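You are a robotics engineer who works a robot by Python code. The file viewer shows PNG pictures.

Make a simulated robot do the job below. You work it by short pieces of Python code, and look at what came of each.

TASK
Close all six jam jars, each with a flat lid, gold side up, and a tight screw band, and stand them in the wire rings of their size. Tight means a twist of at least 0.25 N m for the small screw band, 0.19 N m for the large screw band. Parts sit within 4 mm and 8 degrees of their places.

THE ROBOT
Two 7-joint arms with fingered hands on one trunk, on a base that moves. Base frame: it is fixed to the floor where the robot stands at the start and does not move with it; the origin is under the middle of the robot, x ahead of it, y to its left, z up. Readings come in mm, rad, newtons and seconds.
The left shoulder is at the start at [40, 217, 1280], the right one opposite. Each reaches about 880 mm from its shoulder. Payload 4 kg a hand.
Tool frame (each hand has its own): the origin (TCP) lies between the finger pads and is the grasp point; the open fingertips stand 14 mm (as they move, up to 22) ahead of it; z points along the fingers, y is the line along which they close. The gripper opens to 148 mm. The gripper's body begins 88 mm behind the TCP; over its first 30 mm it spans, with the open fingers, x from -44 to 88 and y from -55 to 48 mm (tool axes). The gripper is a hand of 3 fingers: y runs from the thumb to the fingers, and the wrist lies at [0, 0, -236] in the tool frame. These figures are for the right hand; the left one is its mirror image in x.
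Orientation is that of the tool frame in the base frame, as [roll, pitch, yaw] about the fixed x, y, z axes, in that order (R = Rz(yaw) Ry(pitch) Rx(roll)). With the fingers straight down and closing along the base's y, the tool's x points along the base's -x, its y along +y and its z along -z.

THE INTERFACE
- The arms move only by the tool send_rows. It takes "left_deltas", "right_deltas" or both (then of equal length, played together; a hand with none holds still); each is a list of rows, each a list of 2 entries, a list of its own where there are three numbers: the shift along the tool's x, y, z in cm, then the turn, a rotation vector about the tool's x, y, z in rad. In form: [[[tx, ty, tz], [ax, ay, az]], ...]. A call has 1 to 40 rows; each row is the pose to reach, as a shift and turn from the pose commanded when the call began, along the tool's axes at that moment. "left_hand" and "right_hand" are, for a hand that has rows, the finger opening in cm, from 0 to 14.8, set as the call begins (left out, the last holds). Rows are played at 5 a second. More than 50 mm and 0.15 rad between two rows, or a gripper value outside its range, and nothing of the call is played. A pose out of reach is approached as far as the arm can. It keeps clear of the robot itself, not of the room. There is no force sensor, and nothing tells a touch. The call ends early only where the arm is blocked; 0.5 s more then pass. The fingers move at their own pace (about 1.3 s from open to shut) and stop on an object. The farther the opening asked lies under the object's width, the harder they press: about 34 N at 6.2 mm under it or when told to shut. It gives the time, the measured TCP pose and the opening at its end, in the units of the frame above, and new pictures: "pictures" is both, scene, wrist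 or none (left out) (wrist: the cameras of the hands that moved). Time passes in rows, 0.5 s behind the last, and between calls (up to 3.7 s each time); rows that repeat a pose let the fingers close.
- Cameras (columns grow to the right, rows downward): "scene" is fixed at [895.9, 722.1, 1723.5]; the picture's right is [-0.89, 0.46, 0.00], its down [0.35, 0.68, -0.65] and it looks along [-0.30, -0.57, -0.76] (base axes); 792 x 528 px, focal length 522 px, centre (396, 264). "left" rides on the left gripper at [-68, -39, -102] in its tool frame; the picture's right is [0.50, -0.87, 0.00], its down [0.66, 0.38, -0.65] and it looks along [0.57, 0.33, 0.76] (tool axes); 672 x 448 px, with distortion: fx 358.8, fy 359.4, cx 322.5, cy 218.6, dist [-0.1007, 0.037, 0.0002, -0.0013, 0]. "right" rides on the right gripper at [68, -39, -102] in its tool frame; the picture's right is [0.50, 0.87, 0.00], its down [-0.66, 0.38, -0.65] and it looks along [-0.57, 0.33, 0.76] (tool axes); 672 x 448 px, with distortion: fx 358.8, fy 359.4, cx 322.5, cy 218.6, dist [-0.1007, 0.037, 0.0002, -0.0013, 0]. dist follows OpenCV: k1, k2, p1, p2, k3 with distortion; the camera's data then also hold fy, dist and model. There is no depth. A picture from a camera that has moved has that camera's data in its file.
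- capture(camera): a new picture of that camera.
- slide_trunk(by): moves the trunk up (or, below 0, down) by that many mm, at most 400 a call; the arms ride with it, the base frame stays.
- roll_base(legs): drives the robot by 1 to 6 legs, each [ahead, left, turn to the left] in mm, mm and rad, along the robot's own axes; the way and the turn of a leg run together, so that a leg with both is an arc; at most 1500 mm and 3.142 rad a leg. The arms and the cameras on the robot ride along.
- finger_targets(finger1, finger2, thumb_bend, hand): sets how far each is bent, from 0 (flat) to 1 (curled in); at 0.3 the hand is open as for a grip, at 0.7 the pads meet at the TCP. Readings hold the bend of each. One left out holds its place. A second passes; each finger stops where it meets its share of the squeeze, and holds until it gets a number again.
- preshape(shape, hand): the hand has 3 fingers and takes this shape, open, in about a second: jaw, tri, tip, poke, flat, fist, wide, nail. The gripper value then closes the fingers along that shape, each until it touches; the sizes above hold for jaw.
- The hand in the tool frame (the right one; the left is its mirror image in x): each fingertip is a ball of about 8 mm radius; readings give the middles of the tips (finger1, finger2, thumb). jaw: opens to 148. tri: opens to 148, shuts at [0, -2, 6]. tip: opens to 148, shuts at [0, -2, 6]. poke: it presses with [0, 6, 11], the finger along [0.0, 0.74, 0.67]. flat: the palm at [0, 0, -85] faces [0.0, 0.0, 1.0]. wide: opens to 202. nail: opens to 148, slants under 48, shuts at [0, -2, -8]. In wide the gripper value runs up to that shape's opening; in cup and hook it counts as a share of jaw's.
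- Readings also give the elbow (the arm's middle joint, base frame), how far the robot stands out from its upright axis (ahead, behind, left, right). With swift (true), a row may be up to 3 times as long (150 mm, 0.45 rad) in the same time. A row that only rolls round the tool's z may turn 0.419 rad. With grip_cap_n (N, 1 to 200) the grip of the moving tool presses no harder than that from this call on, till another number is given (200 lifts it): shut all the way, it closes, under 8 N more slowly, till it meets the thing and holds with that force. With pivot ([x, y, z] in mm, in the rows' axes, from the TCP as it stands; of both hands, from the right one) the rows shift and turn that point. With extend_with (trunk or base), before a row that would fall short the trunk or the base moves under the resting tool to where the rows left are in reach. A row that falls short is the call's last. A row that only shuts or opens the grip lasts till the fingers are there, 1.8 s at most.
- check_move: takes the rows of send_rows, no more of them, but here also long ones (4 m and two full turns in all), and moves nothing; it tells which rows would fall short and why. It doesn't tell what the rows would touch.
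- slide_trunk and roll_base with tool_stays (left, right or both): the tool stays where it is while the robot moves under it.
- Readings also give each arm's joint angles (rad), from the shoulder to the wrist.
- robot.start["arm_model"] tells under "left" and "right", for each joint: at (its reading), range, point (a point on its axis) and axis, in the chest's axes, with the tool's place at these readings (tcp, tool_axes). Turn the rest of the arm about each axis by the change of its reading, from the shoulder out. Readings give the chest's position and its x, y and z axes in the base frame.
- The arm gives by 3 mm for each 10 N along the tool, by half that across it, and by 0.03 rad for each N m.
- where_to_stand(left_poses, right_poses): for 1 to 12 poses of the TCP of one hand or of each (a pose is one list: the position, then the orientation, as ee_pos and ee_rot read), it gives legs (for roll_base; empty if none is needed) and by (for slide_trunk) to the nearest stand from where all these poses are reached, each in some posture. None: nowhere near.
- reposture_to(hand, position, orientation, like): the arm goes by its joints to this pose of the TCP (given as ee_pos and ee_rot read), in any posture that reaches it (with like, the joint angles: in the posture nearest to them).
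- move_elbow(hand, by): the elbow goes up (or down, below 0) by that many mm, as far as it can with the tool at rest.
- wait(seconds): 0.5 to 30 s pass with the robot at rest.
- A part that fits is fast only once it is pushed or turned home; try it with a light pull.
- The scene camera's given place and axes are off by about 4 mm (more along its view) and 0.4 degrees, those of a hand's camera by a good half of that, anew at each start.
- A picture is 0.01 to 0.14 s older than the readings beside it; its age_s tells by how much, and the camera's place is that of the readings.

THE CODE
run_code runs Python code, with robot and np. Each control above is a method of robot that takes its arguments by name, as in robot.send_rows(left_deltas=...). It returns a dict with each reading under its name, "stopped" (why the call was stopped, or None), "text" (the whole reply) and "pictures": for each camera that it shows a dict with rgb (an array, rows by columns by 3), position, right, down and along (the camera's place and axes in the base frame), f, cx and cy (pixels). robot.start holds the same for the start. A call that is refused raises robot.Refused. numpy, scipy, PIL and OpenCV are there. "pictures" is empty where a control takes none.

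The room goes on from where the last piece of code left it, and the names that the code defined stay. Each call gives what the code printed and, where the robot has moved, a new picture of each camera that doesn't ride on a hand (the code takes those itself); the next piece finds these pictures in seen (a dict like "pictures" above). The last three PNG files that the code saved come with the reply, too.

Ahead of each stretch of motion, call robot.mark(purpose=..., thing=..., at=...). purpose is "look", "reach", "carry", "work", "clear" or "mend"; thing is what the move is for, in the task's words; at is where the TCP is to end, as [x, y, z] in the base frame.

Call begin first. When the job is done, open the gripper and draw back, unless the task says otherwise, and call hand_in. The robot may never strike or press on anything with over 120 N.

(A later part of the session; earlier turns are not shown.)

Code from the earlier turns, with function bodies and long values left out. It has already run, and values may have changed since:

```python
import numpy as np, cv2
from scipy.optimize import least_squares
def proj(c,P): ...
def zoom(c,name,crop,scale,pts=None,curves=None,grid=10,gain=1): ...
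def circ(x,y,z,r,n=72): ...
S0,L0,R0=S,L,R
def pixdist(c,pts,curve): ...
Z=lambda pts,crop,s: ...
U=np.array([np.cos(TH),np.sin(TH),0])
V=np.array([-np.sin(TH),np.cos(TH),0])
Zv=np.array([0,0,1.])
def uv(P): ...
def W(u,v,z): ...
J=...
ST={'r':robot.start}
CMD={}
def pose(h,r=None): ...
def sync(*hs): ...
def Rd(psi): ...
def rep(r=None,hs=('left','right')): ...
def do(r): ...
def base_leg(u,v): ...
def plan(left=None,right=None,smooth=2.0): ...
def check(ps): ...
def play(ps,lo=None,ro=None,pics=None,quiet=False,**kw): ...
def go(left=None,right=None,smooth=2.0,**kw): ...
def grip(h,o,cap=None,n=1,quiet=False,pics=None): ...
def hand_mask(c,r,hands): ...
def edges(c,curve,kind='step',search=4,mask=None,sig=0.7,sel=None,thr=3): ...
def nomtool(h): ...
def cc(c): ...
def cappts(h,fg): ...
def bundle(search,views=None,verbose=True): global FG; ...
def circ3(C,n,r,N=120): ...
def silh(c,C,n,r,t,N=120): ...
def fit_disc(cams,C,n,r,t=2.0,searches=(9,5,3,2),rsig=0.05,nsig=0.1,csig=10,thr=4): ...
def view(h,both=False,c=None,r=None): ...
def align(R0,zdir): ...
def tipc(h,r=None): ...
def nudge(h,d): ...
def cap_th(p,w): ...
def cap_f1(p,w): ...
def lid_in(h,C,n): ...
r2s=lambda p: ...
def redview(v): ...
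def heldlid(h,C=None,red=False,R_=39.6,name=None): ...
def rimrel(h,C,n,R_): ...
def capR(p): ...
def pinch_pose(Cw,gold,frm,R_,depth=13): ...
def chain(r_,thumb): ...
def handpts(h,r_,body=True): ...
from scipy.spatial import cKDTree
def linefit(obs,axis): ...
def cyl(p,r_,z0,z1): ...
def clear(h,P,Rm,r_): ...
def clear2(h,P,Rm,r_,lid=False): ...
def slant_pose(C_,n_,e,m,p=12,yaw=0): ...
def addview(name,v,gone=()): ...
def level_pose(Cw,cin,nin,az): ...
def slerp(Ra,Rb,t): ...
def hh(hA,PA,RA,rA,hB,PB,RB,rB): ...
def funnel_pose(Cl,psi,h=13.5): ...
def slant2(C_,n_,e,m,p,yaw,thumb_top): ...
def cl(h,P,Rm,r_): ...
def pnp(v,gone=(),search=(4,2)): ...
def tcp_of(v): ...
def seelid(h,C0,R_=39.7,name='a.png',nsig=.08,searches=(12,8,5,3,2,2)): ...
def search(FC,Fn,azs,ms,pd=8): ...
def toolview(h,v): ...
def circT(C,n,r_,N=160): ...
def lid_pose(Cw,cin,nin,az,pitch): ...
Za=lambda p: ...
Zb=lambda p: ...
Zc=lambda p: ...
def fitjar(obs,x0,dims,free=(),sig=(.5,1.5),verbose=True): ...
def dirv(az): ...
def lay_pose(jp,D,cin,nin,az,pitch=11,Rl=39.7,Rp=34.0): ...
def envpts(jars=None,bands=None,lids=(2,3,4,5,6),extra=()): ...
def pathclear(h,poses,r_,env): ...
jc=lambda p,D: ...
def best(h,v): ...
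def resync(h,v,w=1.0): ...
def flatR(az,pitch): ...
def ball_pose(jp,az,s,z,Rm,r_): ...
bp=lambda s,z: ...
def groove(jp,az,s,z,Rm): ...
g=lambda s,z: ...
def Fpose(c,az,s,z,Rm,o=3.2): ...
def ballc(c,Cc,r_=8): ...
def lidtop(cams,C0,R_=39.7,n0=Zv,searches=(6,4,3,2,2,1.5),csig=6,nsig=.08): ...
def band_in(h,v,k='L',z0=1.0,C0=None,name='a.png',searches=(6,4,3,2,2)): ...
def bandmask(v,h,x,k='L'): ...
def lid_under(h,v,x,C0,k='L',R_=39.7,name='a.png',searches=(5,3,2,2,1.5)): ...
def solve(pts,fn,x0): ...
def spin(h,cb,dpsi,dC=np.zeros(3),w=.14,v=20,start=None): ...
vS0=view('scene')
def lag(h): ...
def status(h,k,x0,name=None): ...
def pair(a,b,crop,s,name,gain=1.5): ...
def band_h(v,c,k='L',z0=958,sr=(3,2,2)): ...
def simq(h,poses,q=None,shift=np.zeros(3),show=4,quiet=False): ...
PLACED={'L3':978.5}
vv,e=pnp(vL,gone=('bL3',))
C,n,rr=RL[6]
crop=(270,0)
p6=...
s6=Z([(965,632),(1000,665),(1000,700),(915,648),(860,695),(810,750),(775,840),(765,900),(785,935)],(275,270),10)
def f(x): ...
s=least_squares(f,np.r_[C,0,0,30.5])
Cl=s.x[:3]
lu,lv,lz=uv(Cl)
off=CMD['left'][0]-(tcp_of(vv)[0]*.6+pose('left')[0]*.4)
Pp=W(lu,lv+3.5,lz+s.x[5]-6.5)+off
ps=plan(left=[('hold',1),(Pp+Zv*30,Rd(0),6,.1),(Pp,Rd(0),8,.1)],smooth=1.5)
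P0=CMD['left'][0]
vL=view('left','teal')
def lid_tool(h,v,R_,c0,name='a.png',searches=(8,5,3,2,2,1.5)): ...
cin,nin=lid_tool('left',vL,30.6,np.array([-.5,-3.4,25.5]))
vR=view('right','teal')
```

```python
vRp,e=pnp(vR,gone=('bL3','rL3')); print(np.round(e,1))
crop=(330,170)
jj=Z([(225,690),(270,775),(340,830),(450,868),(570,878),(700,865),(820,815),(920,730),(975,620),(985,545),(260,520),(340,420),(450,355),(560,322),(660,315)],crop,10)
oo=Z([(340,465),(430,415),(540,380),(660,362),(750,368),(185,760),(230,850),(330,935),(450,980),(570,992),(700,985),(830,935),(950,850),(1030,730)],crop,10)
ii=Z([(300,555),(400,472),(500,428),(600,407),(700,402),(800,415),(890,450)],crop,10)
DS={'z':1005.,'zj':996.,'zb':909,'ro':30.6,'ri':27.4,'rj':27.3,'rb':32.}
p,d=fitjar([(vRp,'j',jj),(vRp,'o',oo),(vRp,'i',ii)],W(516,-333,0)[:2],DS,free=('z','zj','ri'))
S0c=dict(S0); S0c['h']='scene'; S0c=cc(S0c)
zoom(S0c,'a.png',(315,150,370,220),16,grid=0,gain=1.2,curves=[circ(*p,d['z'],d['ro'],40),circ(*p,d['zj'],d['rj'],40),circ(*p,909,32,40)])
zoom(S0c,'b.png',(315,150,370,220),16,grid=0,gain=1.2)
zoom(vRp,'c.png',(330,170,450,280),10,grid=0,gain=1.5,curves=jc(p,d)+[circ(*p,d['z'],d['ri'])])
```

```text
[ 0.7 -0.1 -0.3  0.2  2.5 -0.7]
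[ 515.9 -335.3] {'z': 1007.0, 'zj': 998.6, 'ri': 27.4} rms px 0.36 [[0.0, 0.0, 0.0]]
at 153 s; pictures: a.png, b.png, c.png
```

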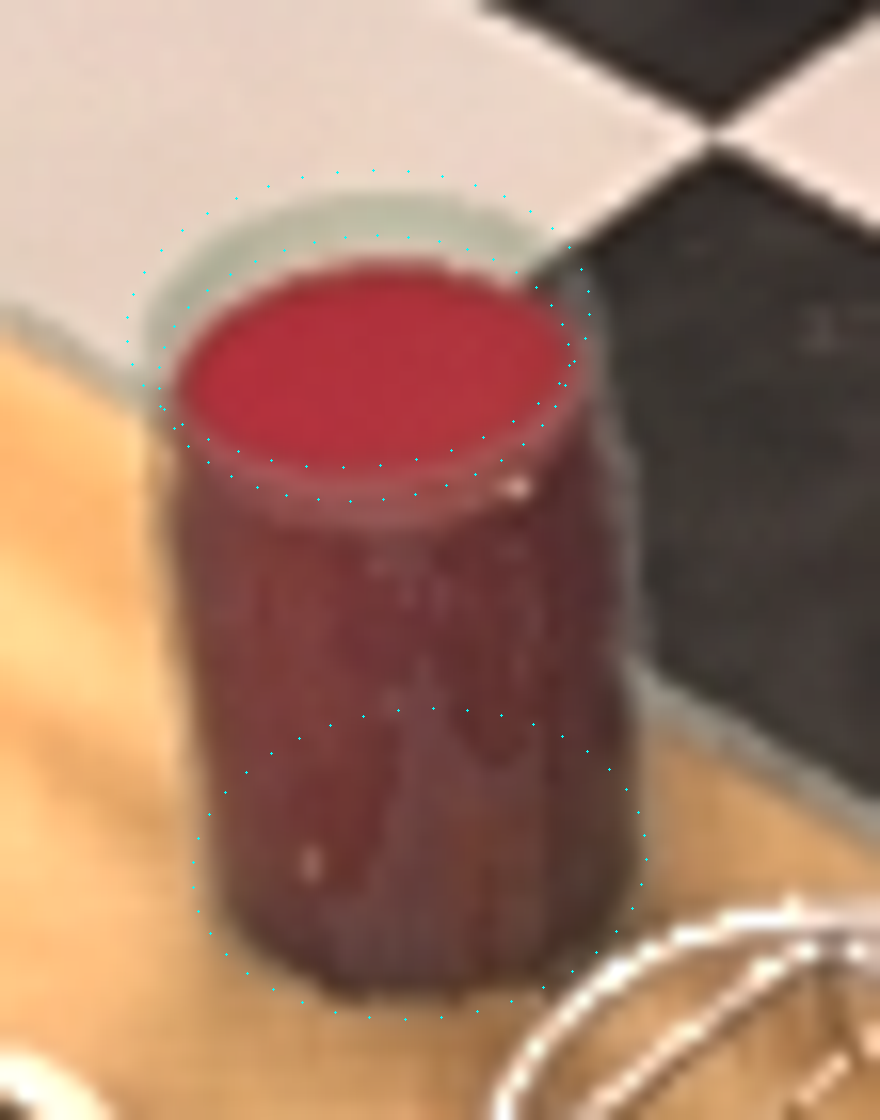

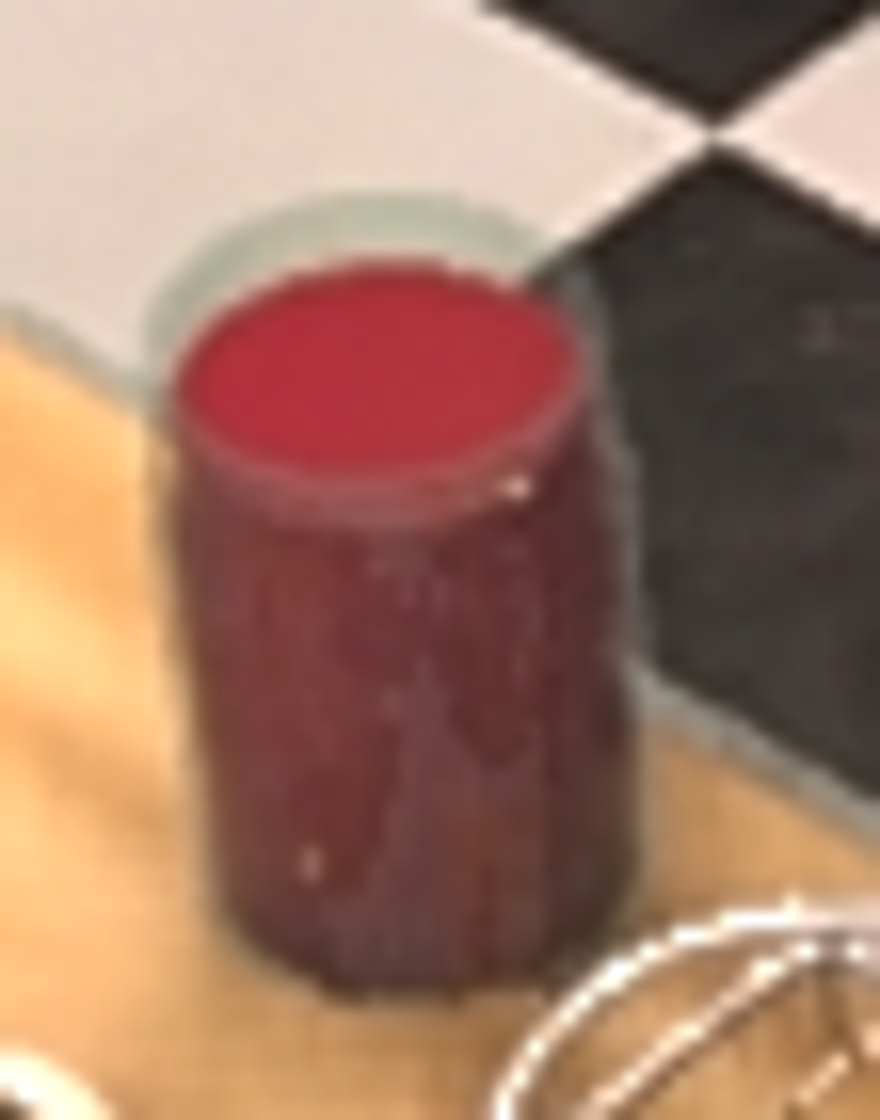

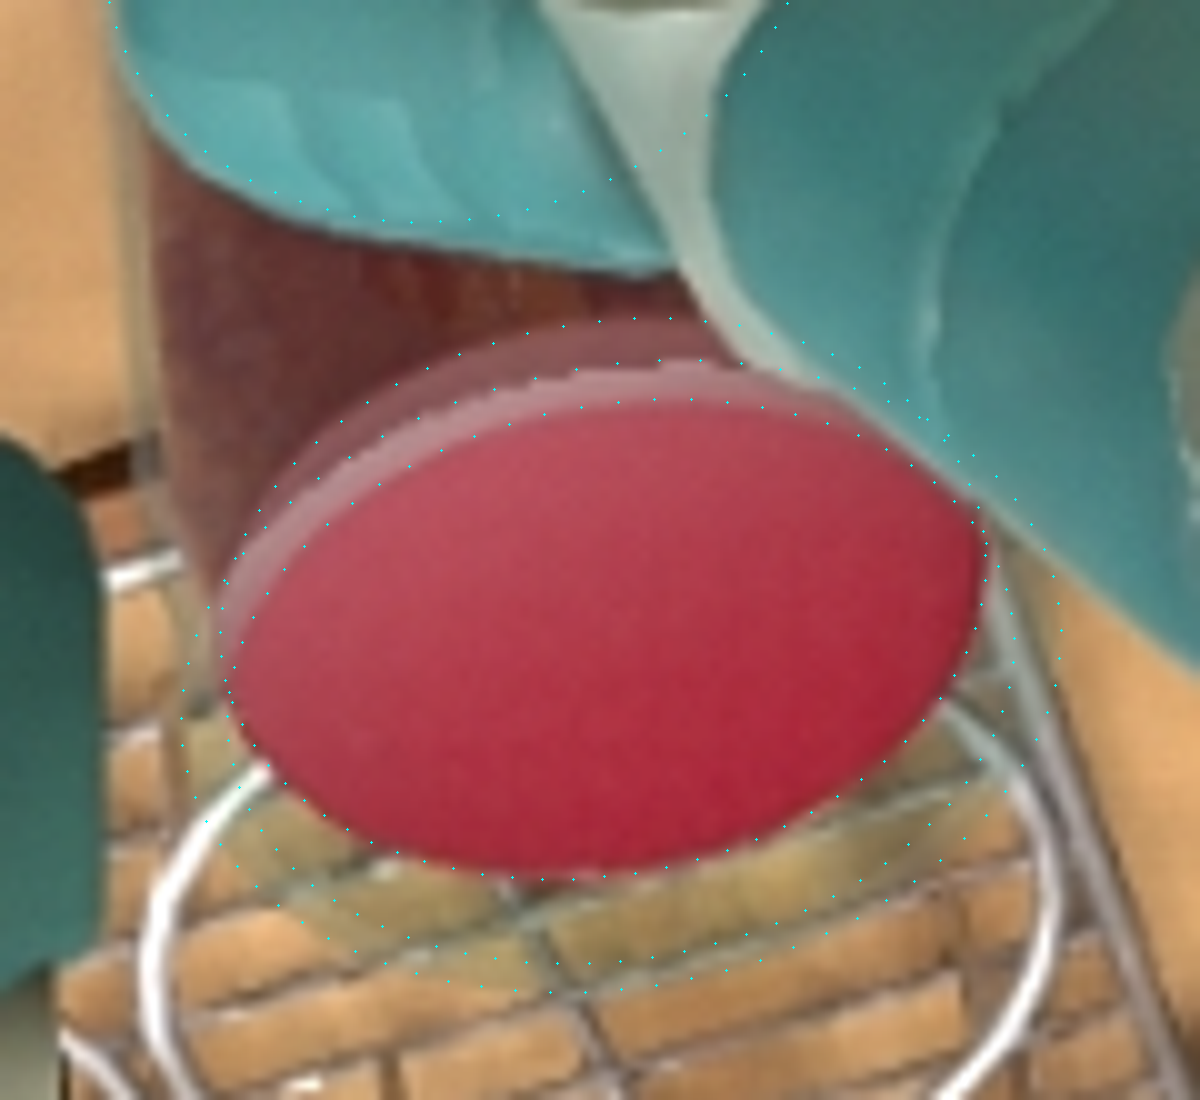

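```python
crop=(315,150)
jS=Z([(178,385),(215,318),(290,275),(390,258),(480,272),(555,315),(585,365),(550,455),(470,508),(380,525),(280,510),(205,455)],crop,16)
oS=Z([(145,335),(180,265),(260,215),(380,190),(480,205),(560,250)],crop,16)
obsS1=[(vRp,'j',jj),(vRp,'o',oo),(vRp,'i',ii),(S0c,'j',jS),(S0c,'o',oS)]
p,DS=fitjar(obsS1,p,DS,free=('z','zj','ri','ro','rj'))
J['S1']=p
def lay2(jp,D,cin,nin,az,pitch=11,Rl=39.7,Rp=34.0,F=np.array([0,4.6,4.7]),gap=1.5):
    """as lay_pose, but the lid's offset from the jar's axis points at the lower fingertips"""
    th=np.radians(pitch); P,Rm=lid_pose(np.zeros(3),cin,nin,np.radians(az),th); f=P+Rm@F; back=np.linalg.norm(f[:2]); e=np.r_[f[:2]/back,0]
    d=np.sqrt((D['ro']+8+gap)**2-36)-back
    xp=(d*d+D['ri']**2-Rp**2)/(2*d); xc=(d*d+D['ri']**2-Rl**2)/(2*d)
    z=D['z']+max(3.9+(d-xp)*np.tan(th),.9+(d-xc)*np.tan(th))
    Cw=np.r_[jp,z]+e*d
    return P+Cw,Rm,d,Cw,np.degrees(np.arctan2(-e@V,-e@U))
for az in (-90,-100):
    Pq,Rq,d_,Cw,azp=lay2(J['S1'],DS,cin,nin,az,Rl=30.6,Rp=25); print(az,uv(Pq),round(d_,1),uv(Cw),round(azp,1), uv(lay_pose(J['S1'],DS,cin,nin,az,Rl=30.6,Rp=25)[0]))
```

```text
[ 516.1 -333.1] {'z': 1004.7, 'zj': 996.1, 'ri': 27.7, 'ro': 30.8, 'rj': 27.8} rms px 0.3 [[0.2, -0.0, 0.1], [-0.0, -0.0, -0.0]]
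-90 [ 504.9 -291.1 1009.6] 18.7 [ 510.8 -315.2 1009.7] -73.6 [ 510.2 -289.6 1009.7]
-100 [ 512.4 -289.8 1009.6] 18.7 [ 514.  -314.5 1009.7] -83.6 [ 517.8 -289.3 1009.7]
at 153 s; pictures: none, as the robot has not moved
```

```python
AZ=-90
Pq,Rq,d_,Cw=lay_pose(J['S1'],DS,cin,nin,AZ,Rl=30.6,Rp=25); print(uv(Pq),d_)
x,y,hd=ST['r']['robot x, y, heading']; shift=W(143,-335,0)-np.r_[x,y,0]; print(uv(shift))
P0,R0_=CMD['left']; hov=Pq+Zv*38-dirv(AZ)*14-shift
ps=plan(left=[(P0*.45+hov*.55+Zv*22,slerp(R0_,Rq,.55),26,.13),(hov,Rq,26,.13)],smooth=2.5)
def envnow(jars,bands,lids):
    ex=[]
    for k,zt in PLACED.items(): ex+= [cyl(J[k],43 if k[0]=='L' else 34,912,zt)]+[circ(*J[k],zt,r_,30) for r_ in (10,20,30)]
    return envpts(jars=jars,bands=bands,lids=lids,extra=ex)
env=envnow(['S1','S2','S3','L1','L2'],['L1','L2','S1','S2','S3'],(2,3,4,5))
print(len(ps['left']),pathclear('left',ps['left'],10,env)); simq('left',ps['left']); check(ps)
t=cKDTree(env); print('lid clear',min(t.query(circ3(P+Rm@cin,Rm@nin,30.6))[0].min() for P,Rm in ps['left']))
print(pathclear('left',[(hov+shift*s,Rq) for s in np.linspace(0,1,12)],10,env),pathclear('left',[(Pq-Zv*7,Rq)],19,envnow(['L2'],['S2'],(2,3,4,5))))
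```

```text
[ 510.2 -289.6 1009.7] 19.375871653790597
[   5.6 -182.5    0. ]
14 (39.0, 13, 5, [545.0, -50.0, 978.0])
0 [ 1.72  0.24 -1.95  0.95 -1.72  1.64 -1.41] [ 539.5  122.4 1330. ] 0.001
4 [ 1.62  0.62 -1.69  1.53 -1.59  1.34 -1.13] [ 493.7  253.  1297.9] 0.0
8 [ 1.28  0.91 -1.44  1.91 -1.34  0.93 -1.12] [ 416.8  335.  1218.6] 0.0
12 [ 0.75  1.   -1.18  2.07 -0.92  0.67 -1.59] [ 337.9  356.5 1132.7] 0.0
13 [ 0.71  1.   -1.16  2.07 -0.89  0.67 -1.63] [ 332.8  356.1 1127. ] 0.001
14 rows; every row is in reach
left fingertips at the last pose, as now bent (base frame): [[507.0, 110.0, 1042.0], [496.0, 106.0, 1042.0], [503.0, 105.0, 1055.0]]
lid clear 43.23767880340629
(30.1, 11, 17, [519.0, -300.0, 1009.0]) (4.4, 0, 57, [508.0, -56.0, 978.0])
at 153 s; pictures: scene
```

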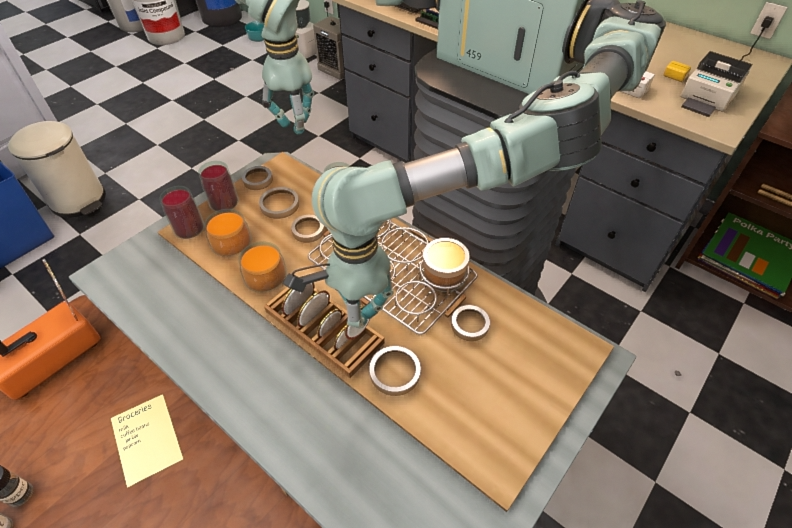

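```python
AZ=-75
Pq,Rq,d_,Cw=lay_pose(J['S1'],DS,cin,nin,AZ,pitch=13,Rl=30.6,Rp=25); print(uv(Pq),d_,uv(Cw))
hov=Pq+Zv*36-dirv(AZ)*14-shift
ps=plan(left=[(P0*.45+hov*.55+Zv*22,slerp(R0_,Rq,.55),26,.13),(hov,Rq,26,.13)],smooth=2.5)
print(pathclear('left',ps['left'],10,env),pathclear('left',[(hov+shift*s,Rq) for s in np.linspace(0,1,12)],10,env),pathclear('left',[(Pq-Zv*8,Rq)],19,envnow(['L2'],['S2'],(2,3,4,5))))
simq('left',ps['left'],show=20)
r=play(ps)
leg=base_leg(143,-335); print(leg)
r=do(robot.roll_base(legs=[leg])); sync(); rep(); print(uv(r['robot x, y, heading'][:2]),r['robot x, y, heading'][2])
vL=view('left','teal'); cin2,nin2=lid_tool('left',vL,30.6,cin,name=None,searches=(3,2,1.5))
P,Rm=tcp_of(vL)
zoom(vL,'a.png',(0,0,672,448),2,curves=jc(J['S1'],DS)+[silh(vL,P+Rm@cin,Rm@nin,30.6,1.8)],grid=0)
```

```text
[ 499.2 -292.8 1010.8] 19.210424159520834 [ 511.1 -314.6 1010. ]
(39.7, 14, 5, [519.0, -48.0, 978.0]) (29.1, 11, 17, [509.0, -301.0, 1009.0]) (39.3, 0, 57, [502.0, -44.0, 978.0])
0 [ 1.72  0.24 -1.95  0.96 -1.72  1.64 -1.4 ] [ 539.5  122.3 1330.2] 0.0
14 [ 0.77  1.1  -1.39  2.33 -1.41  0.11 -0.85] [ 317.7  375.3 1151.8] 0.001
t 156.4 stopped None chest z 1284.8
  left uvz [ 489.7  -93.8 1045.4] z-axis [ 0.252 -0.946 -0.202] psi 0.316 open 6.5  err(uvz) [-0.3  3.1 -1.4] rot(tool) [ 0.0027  0.0015 -0.0017]
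     q [0.785, 1.105, -1.407, 2.334, -1.391, 0.099, -0.86] elbow [ 316.5  377.1 1153.1] tips [[-6.2, 2.8, 3.4], [6.1, 3.0, 4.3], [-0.5, -10.2, 5.6]]
[5.345182239407475, -182.49858893848707, -0.0030000000000000027]
t 158.7 stopped None chest z 1283.9
  left uvz [ 496.  -276.7 1044.5] z-axis [ 0.25  -0.947 -0.203] psi 0.314 open 6.5  err(uvz) [0. 0. 0.] rot(tool) [0. 0. 0.]
     q [0.784, 1.103, -1.401, 2.332, -1.389, 0.103, -0.864] elbow [ 325.1  196.9 1156.1] tips [[-6.2, 2.8, 3.4], [6.1, 3.0, 4.3], [-0.5, -10.2, 5.6]]
  right uvz [ 526.2 -623.9 1085.2] z-axis [ 0.003  0.    -1.   ] psi 0.600 open 23.0  err(uvz) [0. 0. 0.] rot(tool) [0. 0. 0.]
     q [1.454, 1.094, -1.279, 2.234, -2.264, 2.173, 1.349] elbow [ 379.3 -860.6 1271.3] tips [[16.8, 10.5, 6.7], [-17.0, 8.9, 5.9], [0.4, -19.9, 6.2]]
[ 147.7 -334.5] 0.406
lid in tool [-6.5 -4.8 23.4] [ 0.006 -1.     0.028] 90 0.15
at 159 s; pictures: scene, a.png
```

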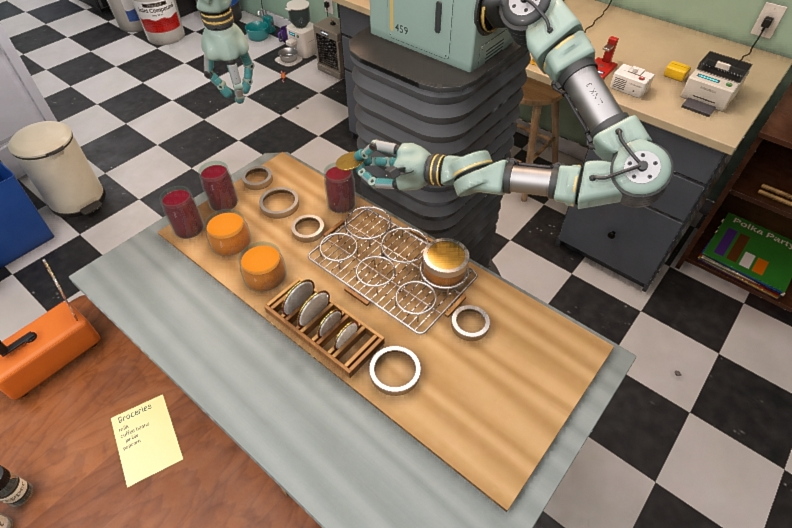

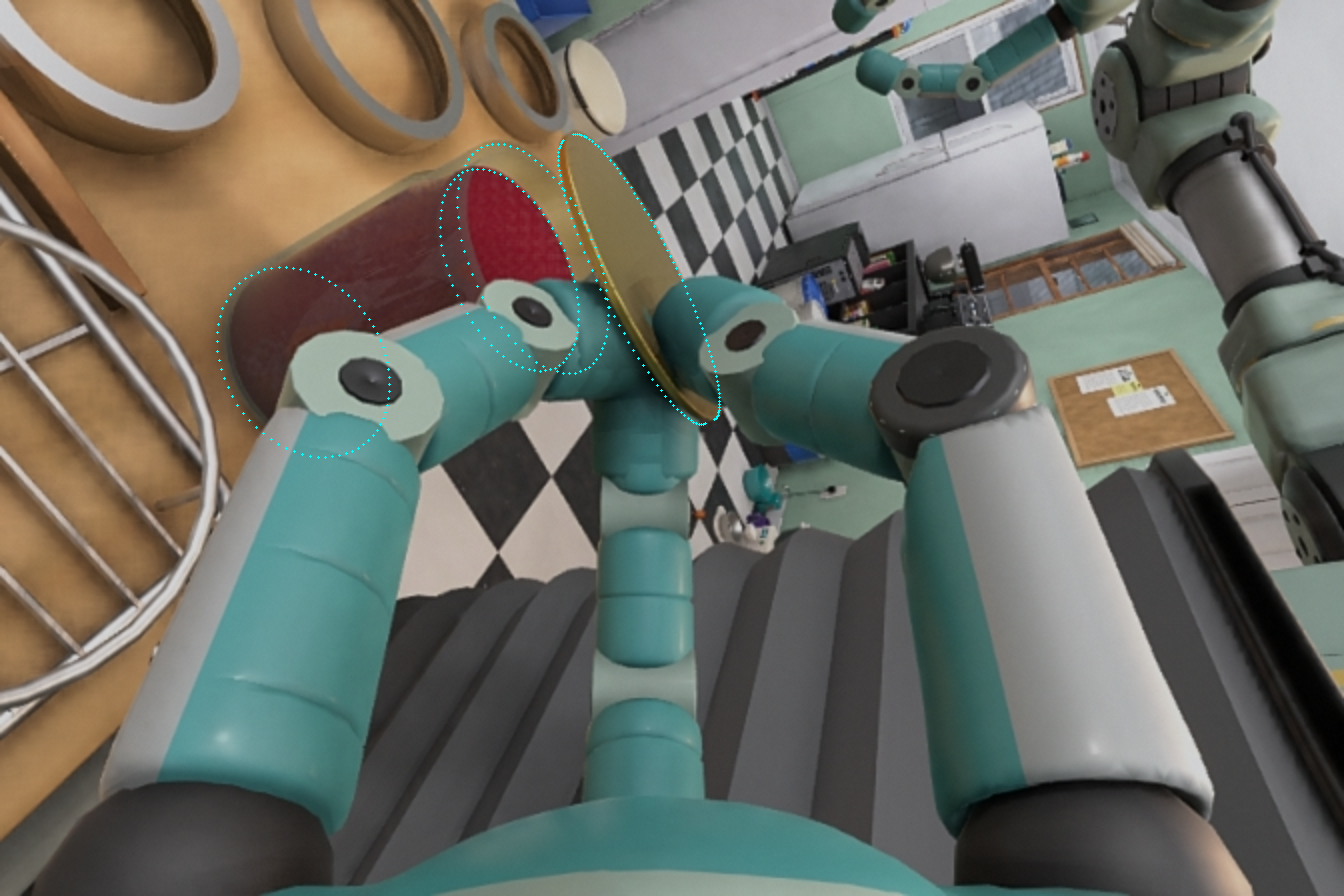

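```python
def seejar(v,p,D,name='a.png',crop=None,extra=None,searches=(4,3,2,1.5)):
    m=np.maximum(v['mask'],hand_mask(v,v['r'],(v['h'],)))
    if extra is not None: m=np.maximum(m,extra)
    x=np.r_[p,0.]; x0=x.copy()
    cs=lambda x:[circ(x[0],x[1],D['zj']+x[2],D['rj'],120),circ(x[0],x[1],D['z']+x[2],D['ro'],120)]
    for sr in searches:
        obs=[edges(v,c,'step',sr if j==0 else min(sr,2),m,thr=5) for j,c in enumerate(cs(x))]
        def f(x):
            e=np.concatenate([((proj(v,c[i])-p_)*nn).sum(1) for c,(i,p_,nn) in zip(cs(x),obs) if len(i)])/(.2*sr)
            return np.r_[np.sign(e)*np.sqrt(np.log1p(e*e))*.5,(x-x0)/[2,2,.8]]
        x=least_squares(f,x).x
    print('jar',uv(np.r_[x[:2],D['z']+x[2]]),'shift',uv(x-x0),[len(o[0]) for o in obs])
    if name:
        q=proj(v,np.concatenate(cs(x))); crop=crop or (max(0,int(q[:,0].min())-25),max(0,int(q[:,1].min())-25),int(q[:,0].max())+25,int(q[:,1].max())+25)
        zoom(v,name,crop,900/(crop[3]-crop[1]),grid=0,curves=[c[::2] for c in cs(x)],gain=1.2)
    return x
def lidmask(v,h,cin,nin,R_):
    P,Rm=tcp_of(v); m=np.zeros(v['rgb'].shape[:2],np.uint8); C=P+Rm@cin; n=Rm@nin
    cv2.fillConvexPoly(m,cv2.convexHull(np.round(proj(v,np.r_[circ3(C+n,n,R_),circ3(C-n*4,n,R_)])).astype(np.int32)),1); return cv2.dilate(m,np.ones((5,5),np.uint8))
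cin=(cin+cin2)/2; nin=(nin+nin2)/2; nin/=np.linalg.norm(nin)
xj=seejar(vL,J['S1'],DS,extra=lidmask(vL,'left',cin,nin,30.6))
print('tcp cam',uv(tcp_of(vL)[0]),'read',uv(pose('left')[0]))
AZ=-82
Pq,Rq,d_,Cw=lay_pose(J['S1'],DS,cin,nin,AZ,pitch=13,Rl=30.6,Rp=25); Rg=flatR(AZ,20)
ps=plan(left=[(Pq+Zv*10,Rq,10,.05),(Pq,Rq,5,.1),(Pq-Zv*7,Rq,5,.1),(Fpose(Cw,AZ,41,1003.5,Rg),Rg,7,.05),(Fpose(J['S1'],AZ,38,1002,Rg),Rg,5,.05)],smooth=1.2)
simq('left',ps['left'],show=2); print(pathclear('left',ps['left'],19,envnow(['L2'],['S2'],(2,3,4,5))))
```

```text
jar [ 517.  -332.9 1004.8] shift [0.9 0.2 0.1] [47, 35]
tcp cam [ 496.7 -277.1 1045.5] read [ 496.  -276.7 1044.5]
0 [ 0.69  1.08 -1.28  2.29 -1.3   0.19 -1.01] [ 317.1  190.9 1136.6] 0.0
2 [ 0.6   1.   -1.15  2.2  -1.19  0.38 -1.25] [ 318.7  175.7 1109.6] 0.0
4 [ 0.57  0.97 -1.12  2.15 -1.16  0.44 -1.34] [ 319.2  168.7 1098.7] 0.0
6 [ 0.55  0.96 -1.11  2.13 -1.15  0.45 -1.38] [ 316.5  166.5 1093.5] 0.0
8 [ 0.65  1.01 -1.2   2.16 -1.24  0.43 -1.23] [ 325.9  176.9 1117.3] 0.0
10 [ 0.76  1.04 -1.28  2.19 -1.36  0.44 -1.08] [ 334.4  184.1 1138.9] 0.002
12 [ 0.79  1.02 -1.31  2.19 -1.41  0.42 -1.  ] [ 342.6  179.  1137.2] 0.001
14 [ 0.81  0.99 -1.34  2.19 -1.47  0.4  -0.93] [ 350.5  173.6 1135.2] 0.001
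15 [ 0.81  0.99 -1.35  2.19 -1.48  0.4  -0.92] [ 352.2  172.4 1134.7] 0.0
(22.2, 6, 57, [504.0, -48.0, 978.0])
at 159 s; pictures: a.png
```

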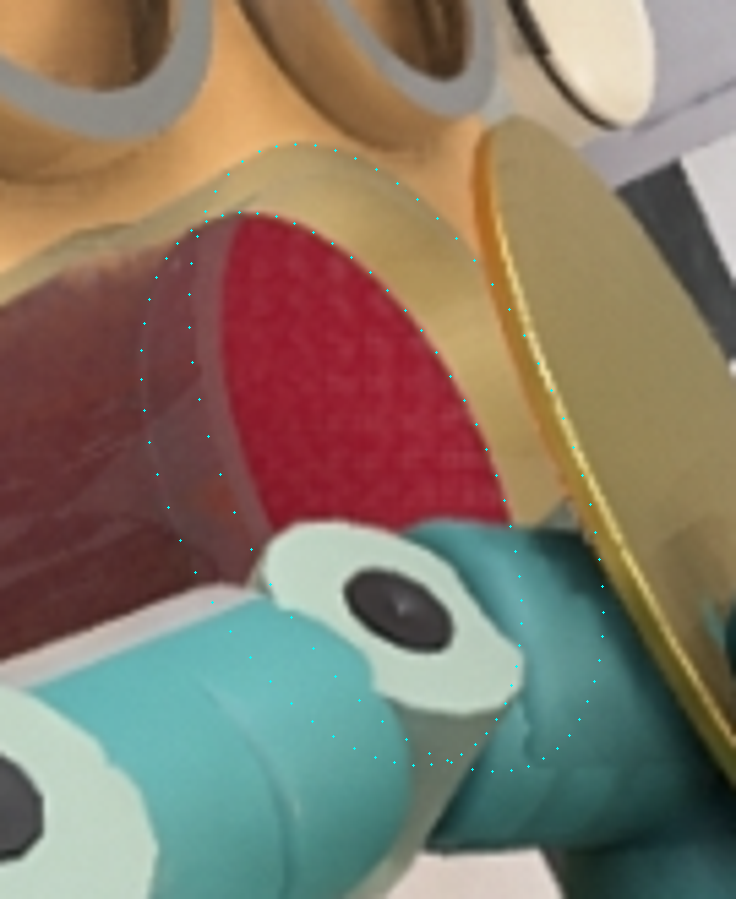

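```python
def offs(h,v,xj,p,w=.7): 
    return (CMD[h][0]-tcp_of(v)[0]+np.r_[xj[:2]-p,xj[2]])*w+(CMD[h][0]-pose(h)[0])*(1-w)
off=offs('left',vL,xj,J['S1']); print(uv(off))
r=go(left=[(Pq+off+Zv*10,Rq,10,.05),(Pq+off+Zv*.3,Rq,4,.1)],smooth=1.5)
vL=view('left','teal'); P,Rm=tcp_of(vL); print('cam-target',uv(P-Pq))
c3,n3=lid_tool('left',vL,30.6,cin,name=None,searches=(3,2,1.5))
zoom(vL,'a.png',(170,20,420,280),4.5,curves=jc(J['S1'],DS)[:2]+[silh(vL,P+Rm@cin,Rm@nin,30.6,1.8,60)],grid=0,gain=1.2)
vR=view('right','teal'); zoom(vR,'b.png',(0,0,672,448),2,grid=0,pts=[np.r_[J['S1'],1005]])
```

```text
[ 0.1  0.5 -0.6]
t 161.0 stopped None chest z 1283.9
  left uvz [ 505.2 -290.8 1010.5] z-axis [ 0.14  -0.969 -0.202] psi 0.144 open 6.5  err(uvz) [ 1.2 -0.3  0.4] rot(tool) [-0.0009 -0.0039  0.0068]
     q [0.567, 0.97, -1.134, 2.157, -1.162, 0.417, -1.34] elbow [ 318.4  169.4 1098.7] tips [[-6.2, 2.8, 3.4], [6.1, 3.0, 4.3], [-0.5, -10.2, 5.6]]
cam-target [0.8 0.2 1.1]
lid in tool [-6.1 -4.5 24.3] [ 0.004 -1.     0.027] 82 0.17
at 161 s; pictures: scene, a.png, b.png
```

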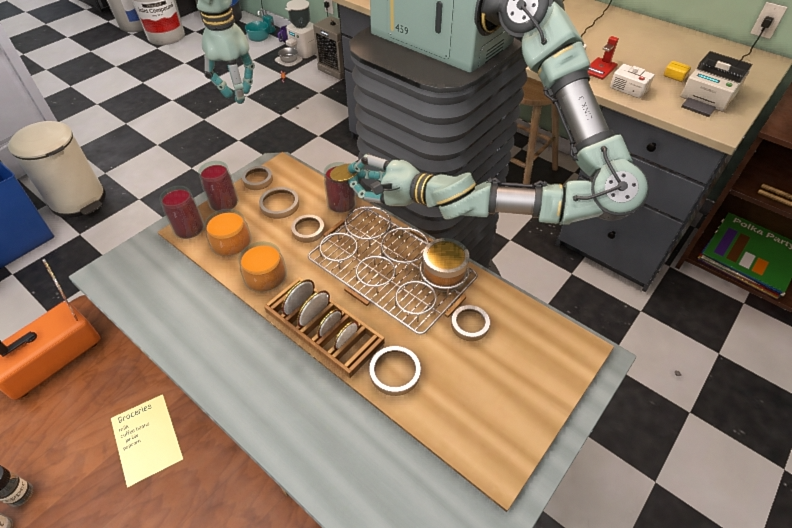

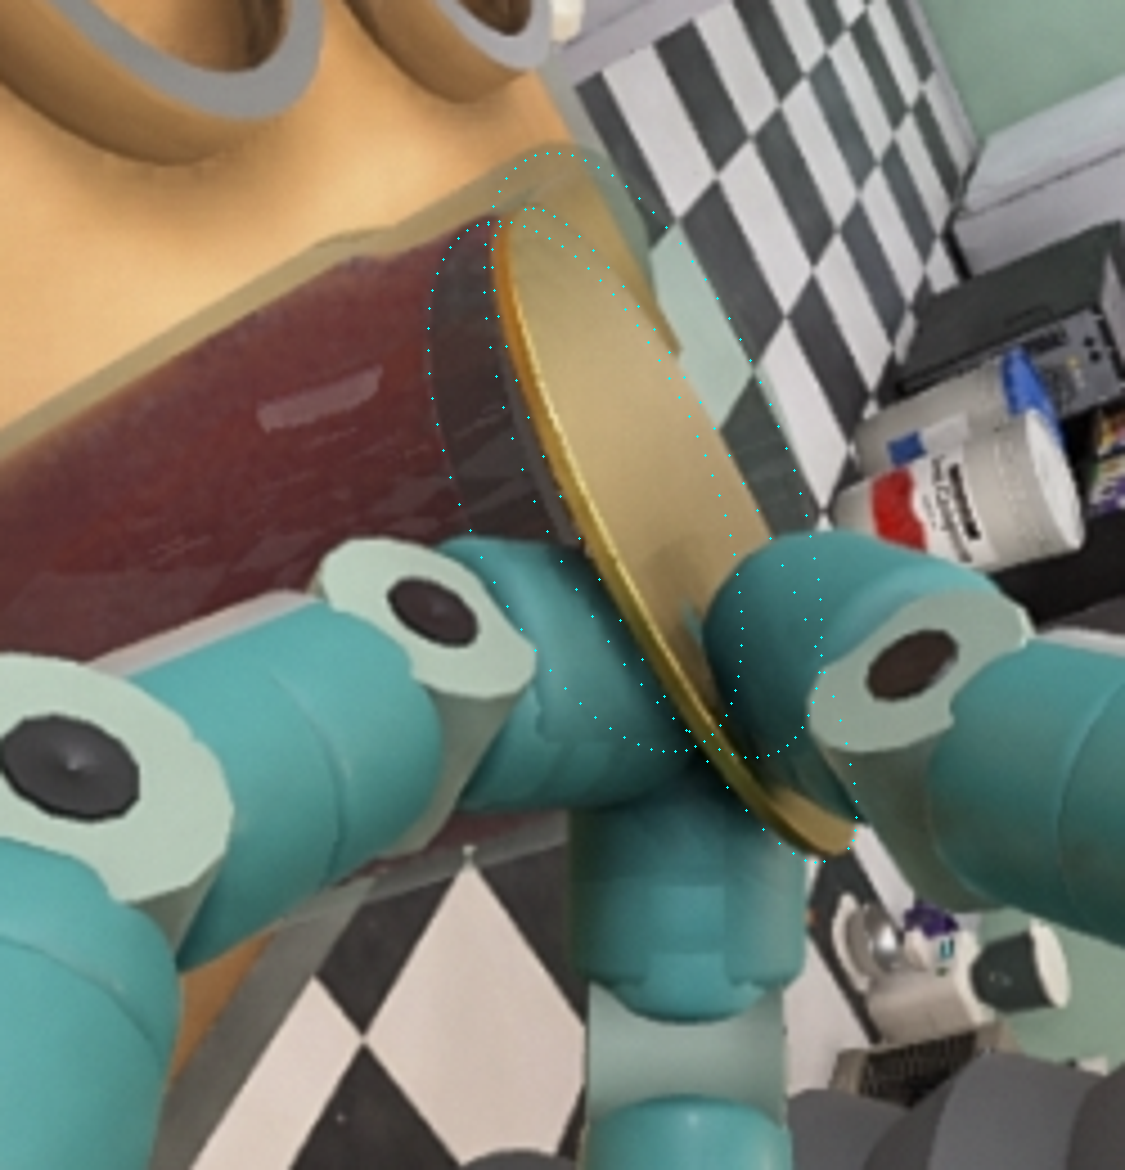

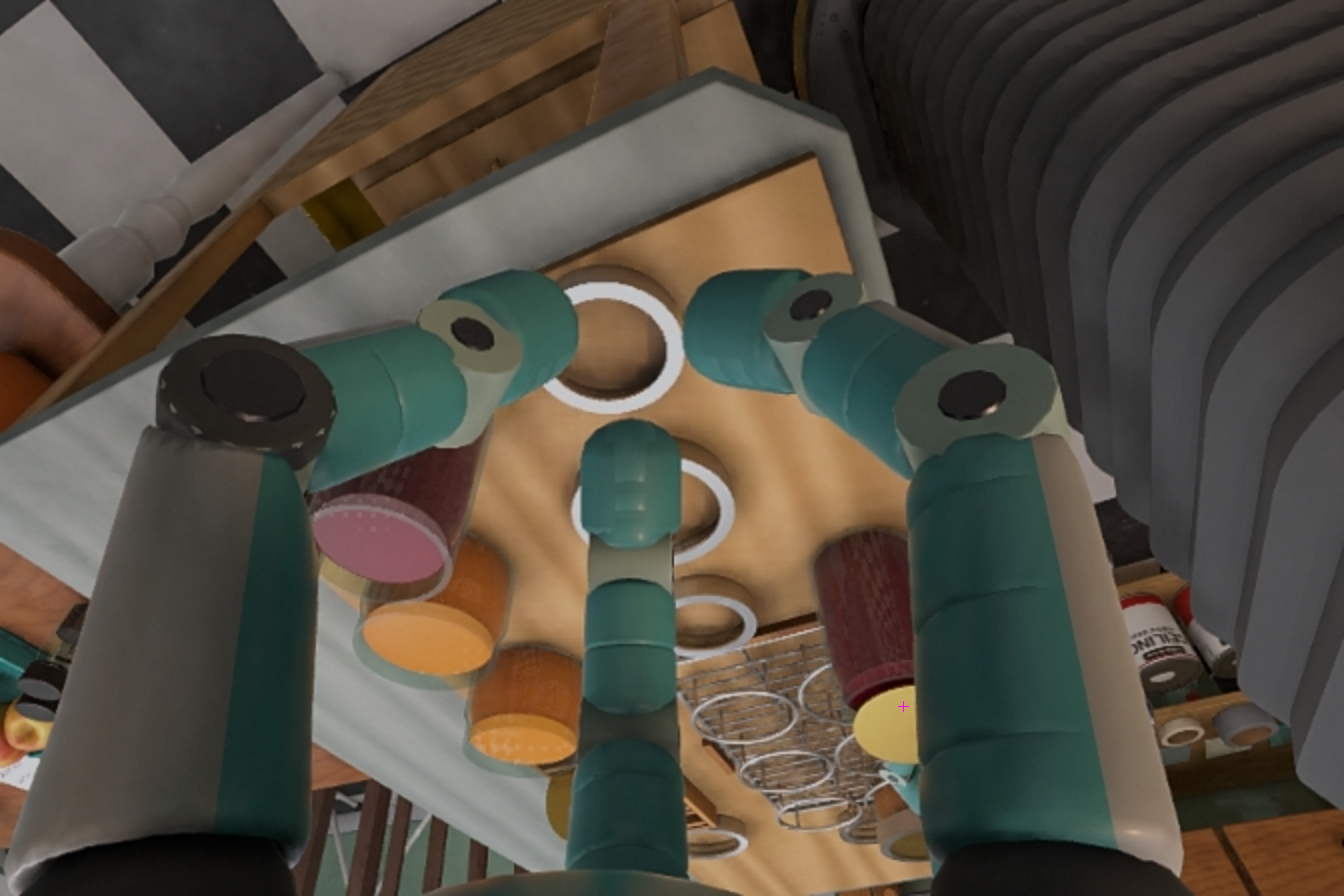

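```python
P0=CMD['left'][0]; Rg=flatR(AZ,20); off=CMD['left'][0]-best('left',vL)[0]; print(uv(off))
Cl=Cw+(best('left',vL)[0]-Pq)*[1,1,0]
robot.mark(purpose='work',thing='small flat lid on the jar',at=list(Fpose(J['S1'],AZ,38,1002,Rg)))
b1=Fpose(Cl,AZ,42,DS['z']-6,Rg)+off
r=go(left=[('hold',.5),(P0-Zv*7-dirv(AZ)*3,None,5,.1),(b1,Rg,7,.06)],smooth=1.0,lo=24,quiet=True)
r=go(left=[(Fpose(Cl,AZ,40,DS['z']+.2,Rg)+off,Rg,4,.06),('hold',1)],smooth=1.0,lo=3.2,grip_cap_n=10)
vL=view('left','teal'); vS=view('scene'); P,Rm=tcp_of(vL)
C5,n5=lidtop([vL],np.r_[Cl[:2],DS['z']+4.5],R_=30.6,csig=2,nsig=.02)
T=[P+Rm@np.array(t) for t in ST['r']['left_fingertips']]; print([uv(t) for t in T],'lid off',uv(C5-np.r_[J['S1'],DS['z']]))
zoom(vL,'a.png',(170,20,420,280),4.5,curves=jc(J['S1'],DS)[:2]+[circ3(C5,n5,30.6,60)],grid=0,gain=1.2)
```

```text
[-0.9  0.3 -0.9]
t 164.9 stopped None chest z 1283.9
  left uvz [ 510.1 -272.4 1010.8] z-axis [ 0.133 -0.931 -0.339] psi 0.132 open 5.4  err(uvz) [ 2.7 -2.5  0.3] rot(tool) [ 0.0029 -0.0019  0.0025]
     q [0.768, 1.045, -1.293, 2.208, -1.386, 0.422, -1.037] elbow [ 332.8  184.6 1142.8] tips [[-6.3, 3.7, 4.8], [5.2, 3.2, 4.1], [0.2, -8.0, 5.4]]
lid top [ 516.8 -313.6 1010.3] normal [0.5 2.6] tilt 1.5 [(78, 0.16)]
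[array([ 516. , -274. , 1006.9]), array([ 504.5, -275.1, 1007.6]), array([ 510.2, -279.4, 1017.7])] lid off [ 0.7 19.6  5.6]
at 165 s; pictures: scene, a.png
```

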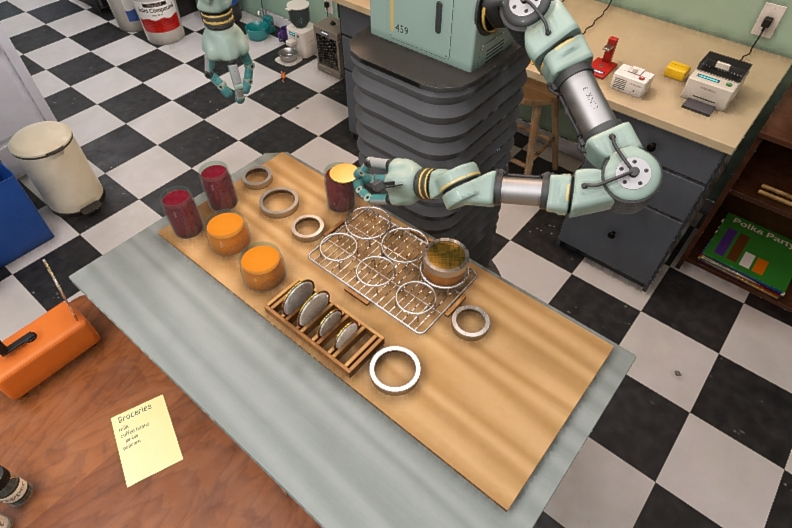

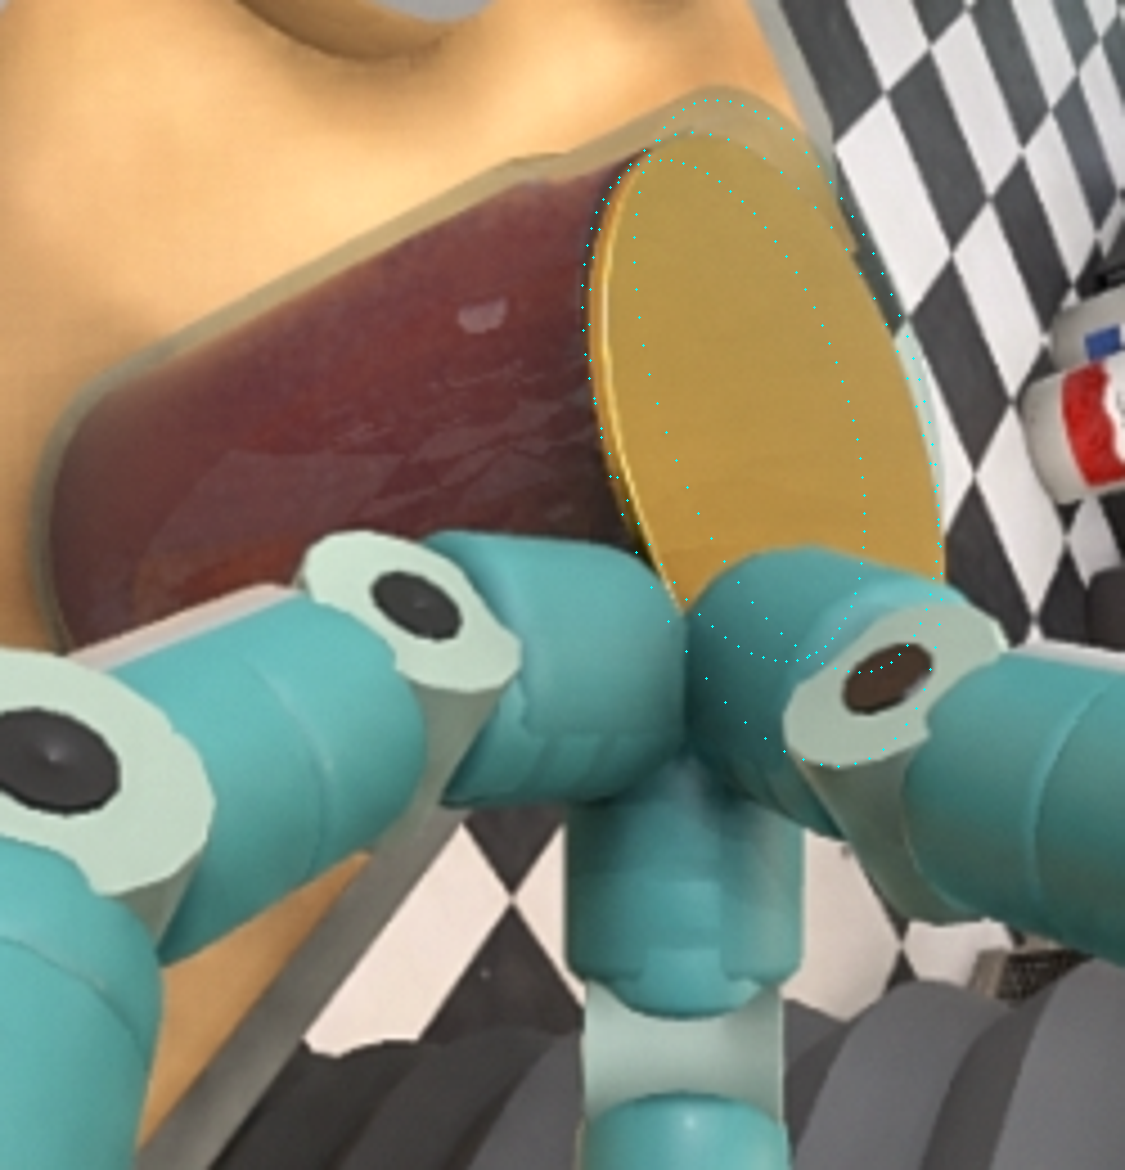

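```python
def lidfit2(cams,C0,R_,n0=Zv,nsig=.02,csig=2,searches=(6,4,2.5,1.5),verbose=True):
    """lid seen from above at a slant: far edge of the top face, and on the near side the lower edge of its side and the top edge"""
    x=np.r_[C0,0,0]; xi=x.copy(); N=120
    def cs(x,c):
        n=n0+x[3]*U+x[4]*V; n=n/np.linalg.norm(n); top=circ3(x[:3],n,R_,N); rad=(top-x[:3])/R_; to=c['position']-top; to/=np.linalg.norm(to,axis=1)[:,None]
        s=(rad*to).sum(1); return top,top-1.8*n,s
    for sr in searches:
        obs=[]
        for c in cams:
            top,bot,s=cs(x,c); gap=np.linalg.norm(proj(c,top)-proj(c,bot),axis=1)
            obs.append((c,0)+edges(c,top,'step',sr,c['mask'],sel=s<.1,thr=4))
            if sr<=2.5 or gap.max()<2:
                obs.append((c,1)+edges(c,bot,'step',sr,c['mask'],sel=s>.3,thr=4))
        def f(x):
            e=np.concatenate([((proj(c,cs(x,c)[k][i])-p)*nn).sum(1) for c,k,i,p,nn in obs if len(i)])/(.15*sr)
            return np.r_[np.sign(e)*np.sqrt(np.log1p(e*e))*.5,x[3:]/nsig,(x[:3]-xi[:3])/csig]
        x=least_squares(f,x).x
    n=n0+x[3]*U+x[4]*V; n/=np.linalg.norm(n)
    if verbose: print('lid top',uv(x[:3]),'normal',uv(n*100)[:2],[(len(i),round(float(np.median(abs(((proj(c,cs(x,c)[k][i])-p)*nn).sum(1)))),2)) for c,k,i,p,nn in obs if len(i)])
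    return x[:3],n
C5,n5=lidfit2([vL],W(516,-314,1009.5),30.6,nsig=.01)
C6,n6=lidfit2([vL,vS],C5,30.6,nsig=.01)
xj=seejar(vL,J['S1'],DS,name=None,extra=None,searches=(3,2,1.5))
zoom(vL,'a.png',(285,30,395,175),8,curves=[circ3(C5,n5,30.6,60),circ3(C5-1.8*n5,n5,30.6,60)]+[ballc(vL,t) for t in T],grid=0,gain=1.2)
zoom(vS,'b.png',(315,150,385,220),14,curves=[circ3(C5,n5,30.6,40),circ(*J['S1'],DS['z'],DS['ro'],40)],grid=0)
print(uv(P),uv(pose('left')[0]),uv(CMD['left'][0]))
```

```text
lid top [ 516.2 -314.2 1010.8] normal [-0.2  0.1] [(49, 0.13), (20, 0.16)]
lid top [ 516.2 -314.2 1010.8] normal [-0.2  0.1] [(50, 0.15), (20, 0.15), (59, 0.14), (36, 0.12)]
jar [ 515.9 -332.7 1005.7] shift [-0.2  0.4  1. ] [29, 29]
[ 509.3 -271.7 1012. ] [ 510.1 -272.4 1010.8] [ 507.4 -269.9 1010.5]
at 165 s; pictures: a.png, b.png
```

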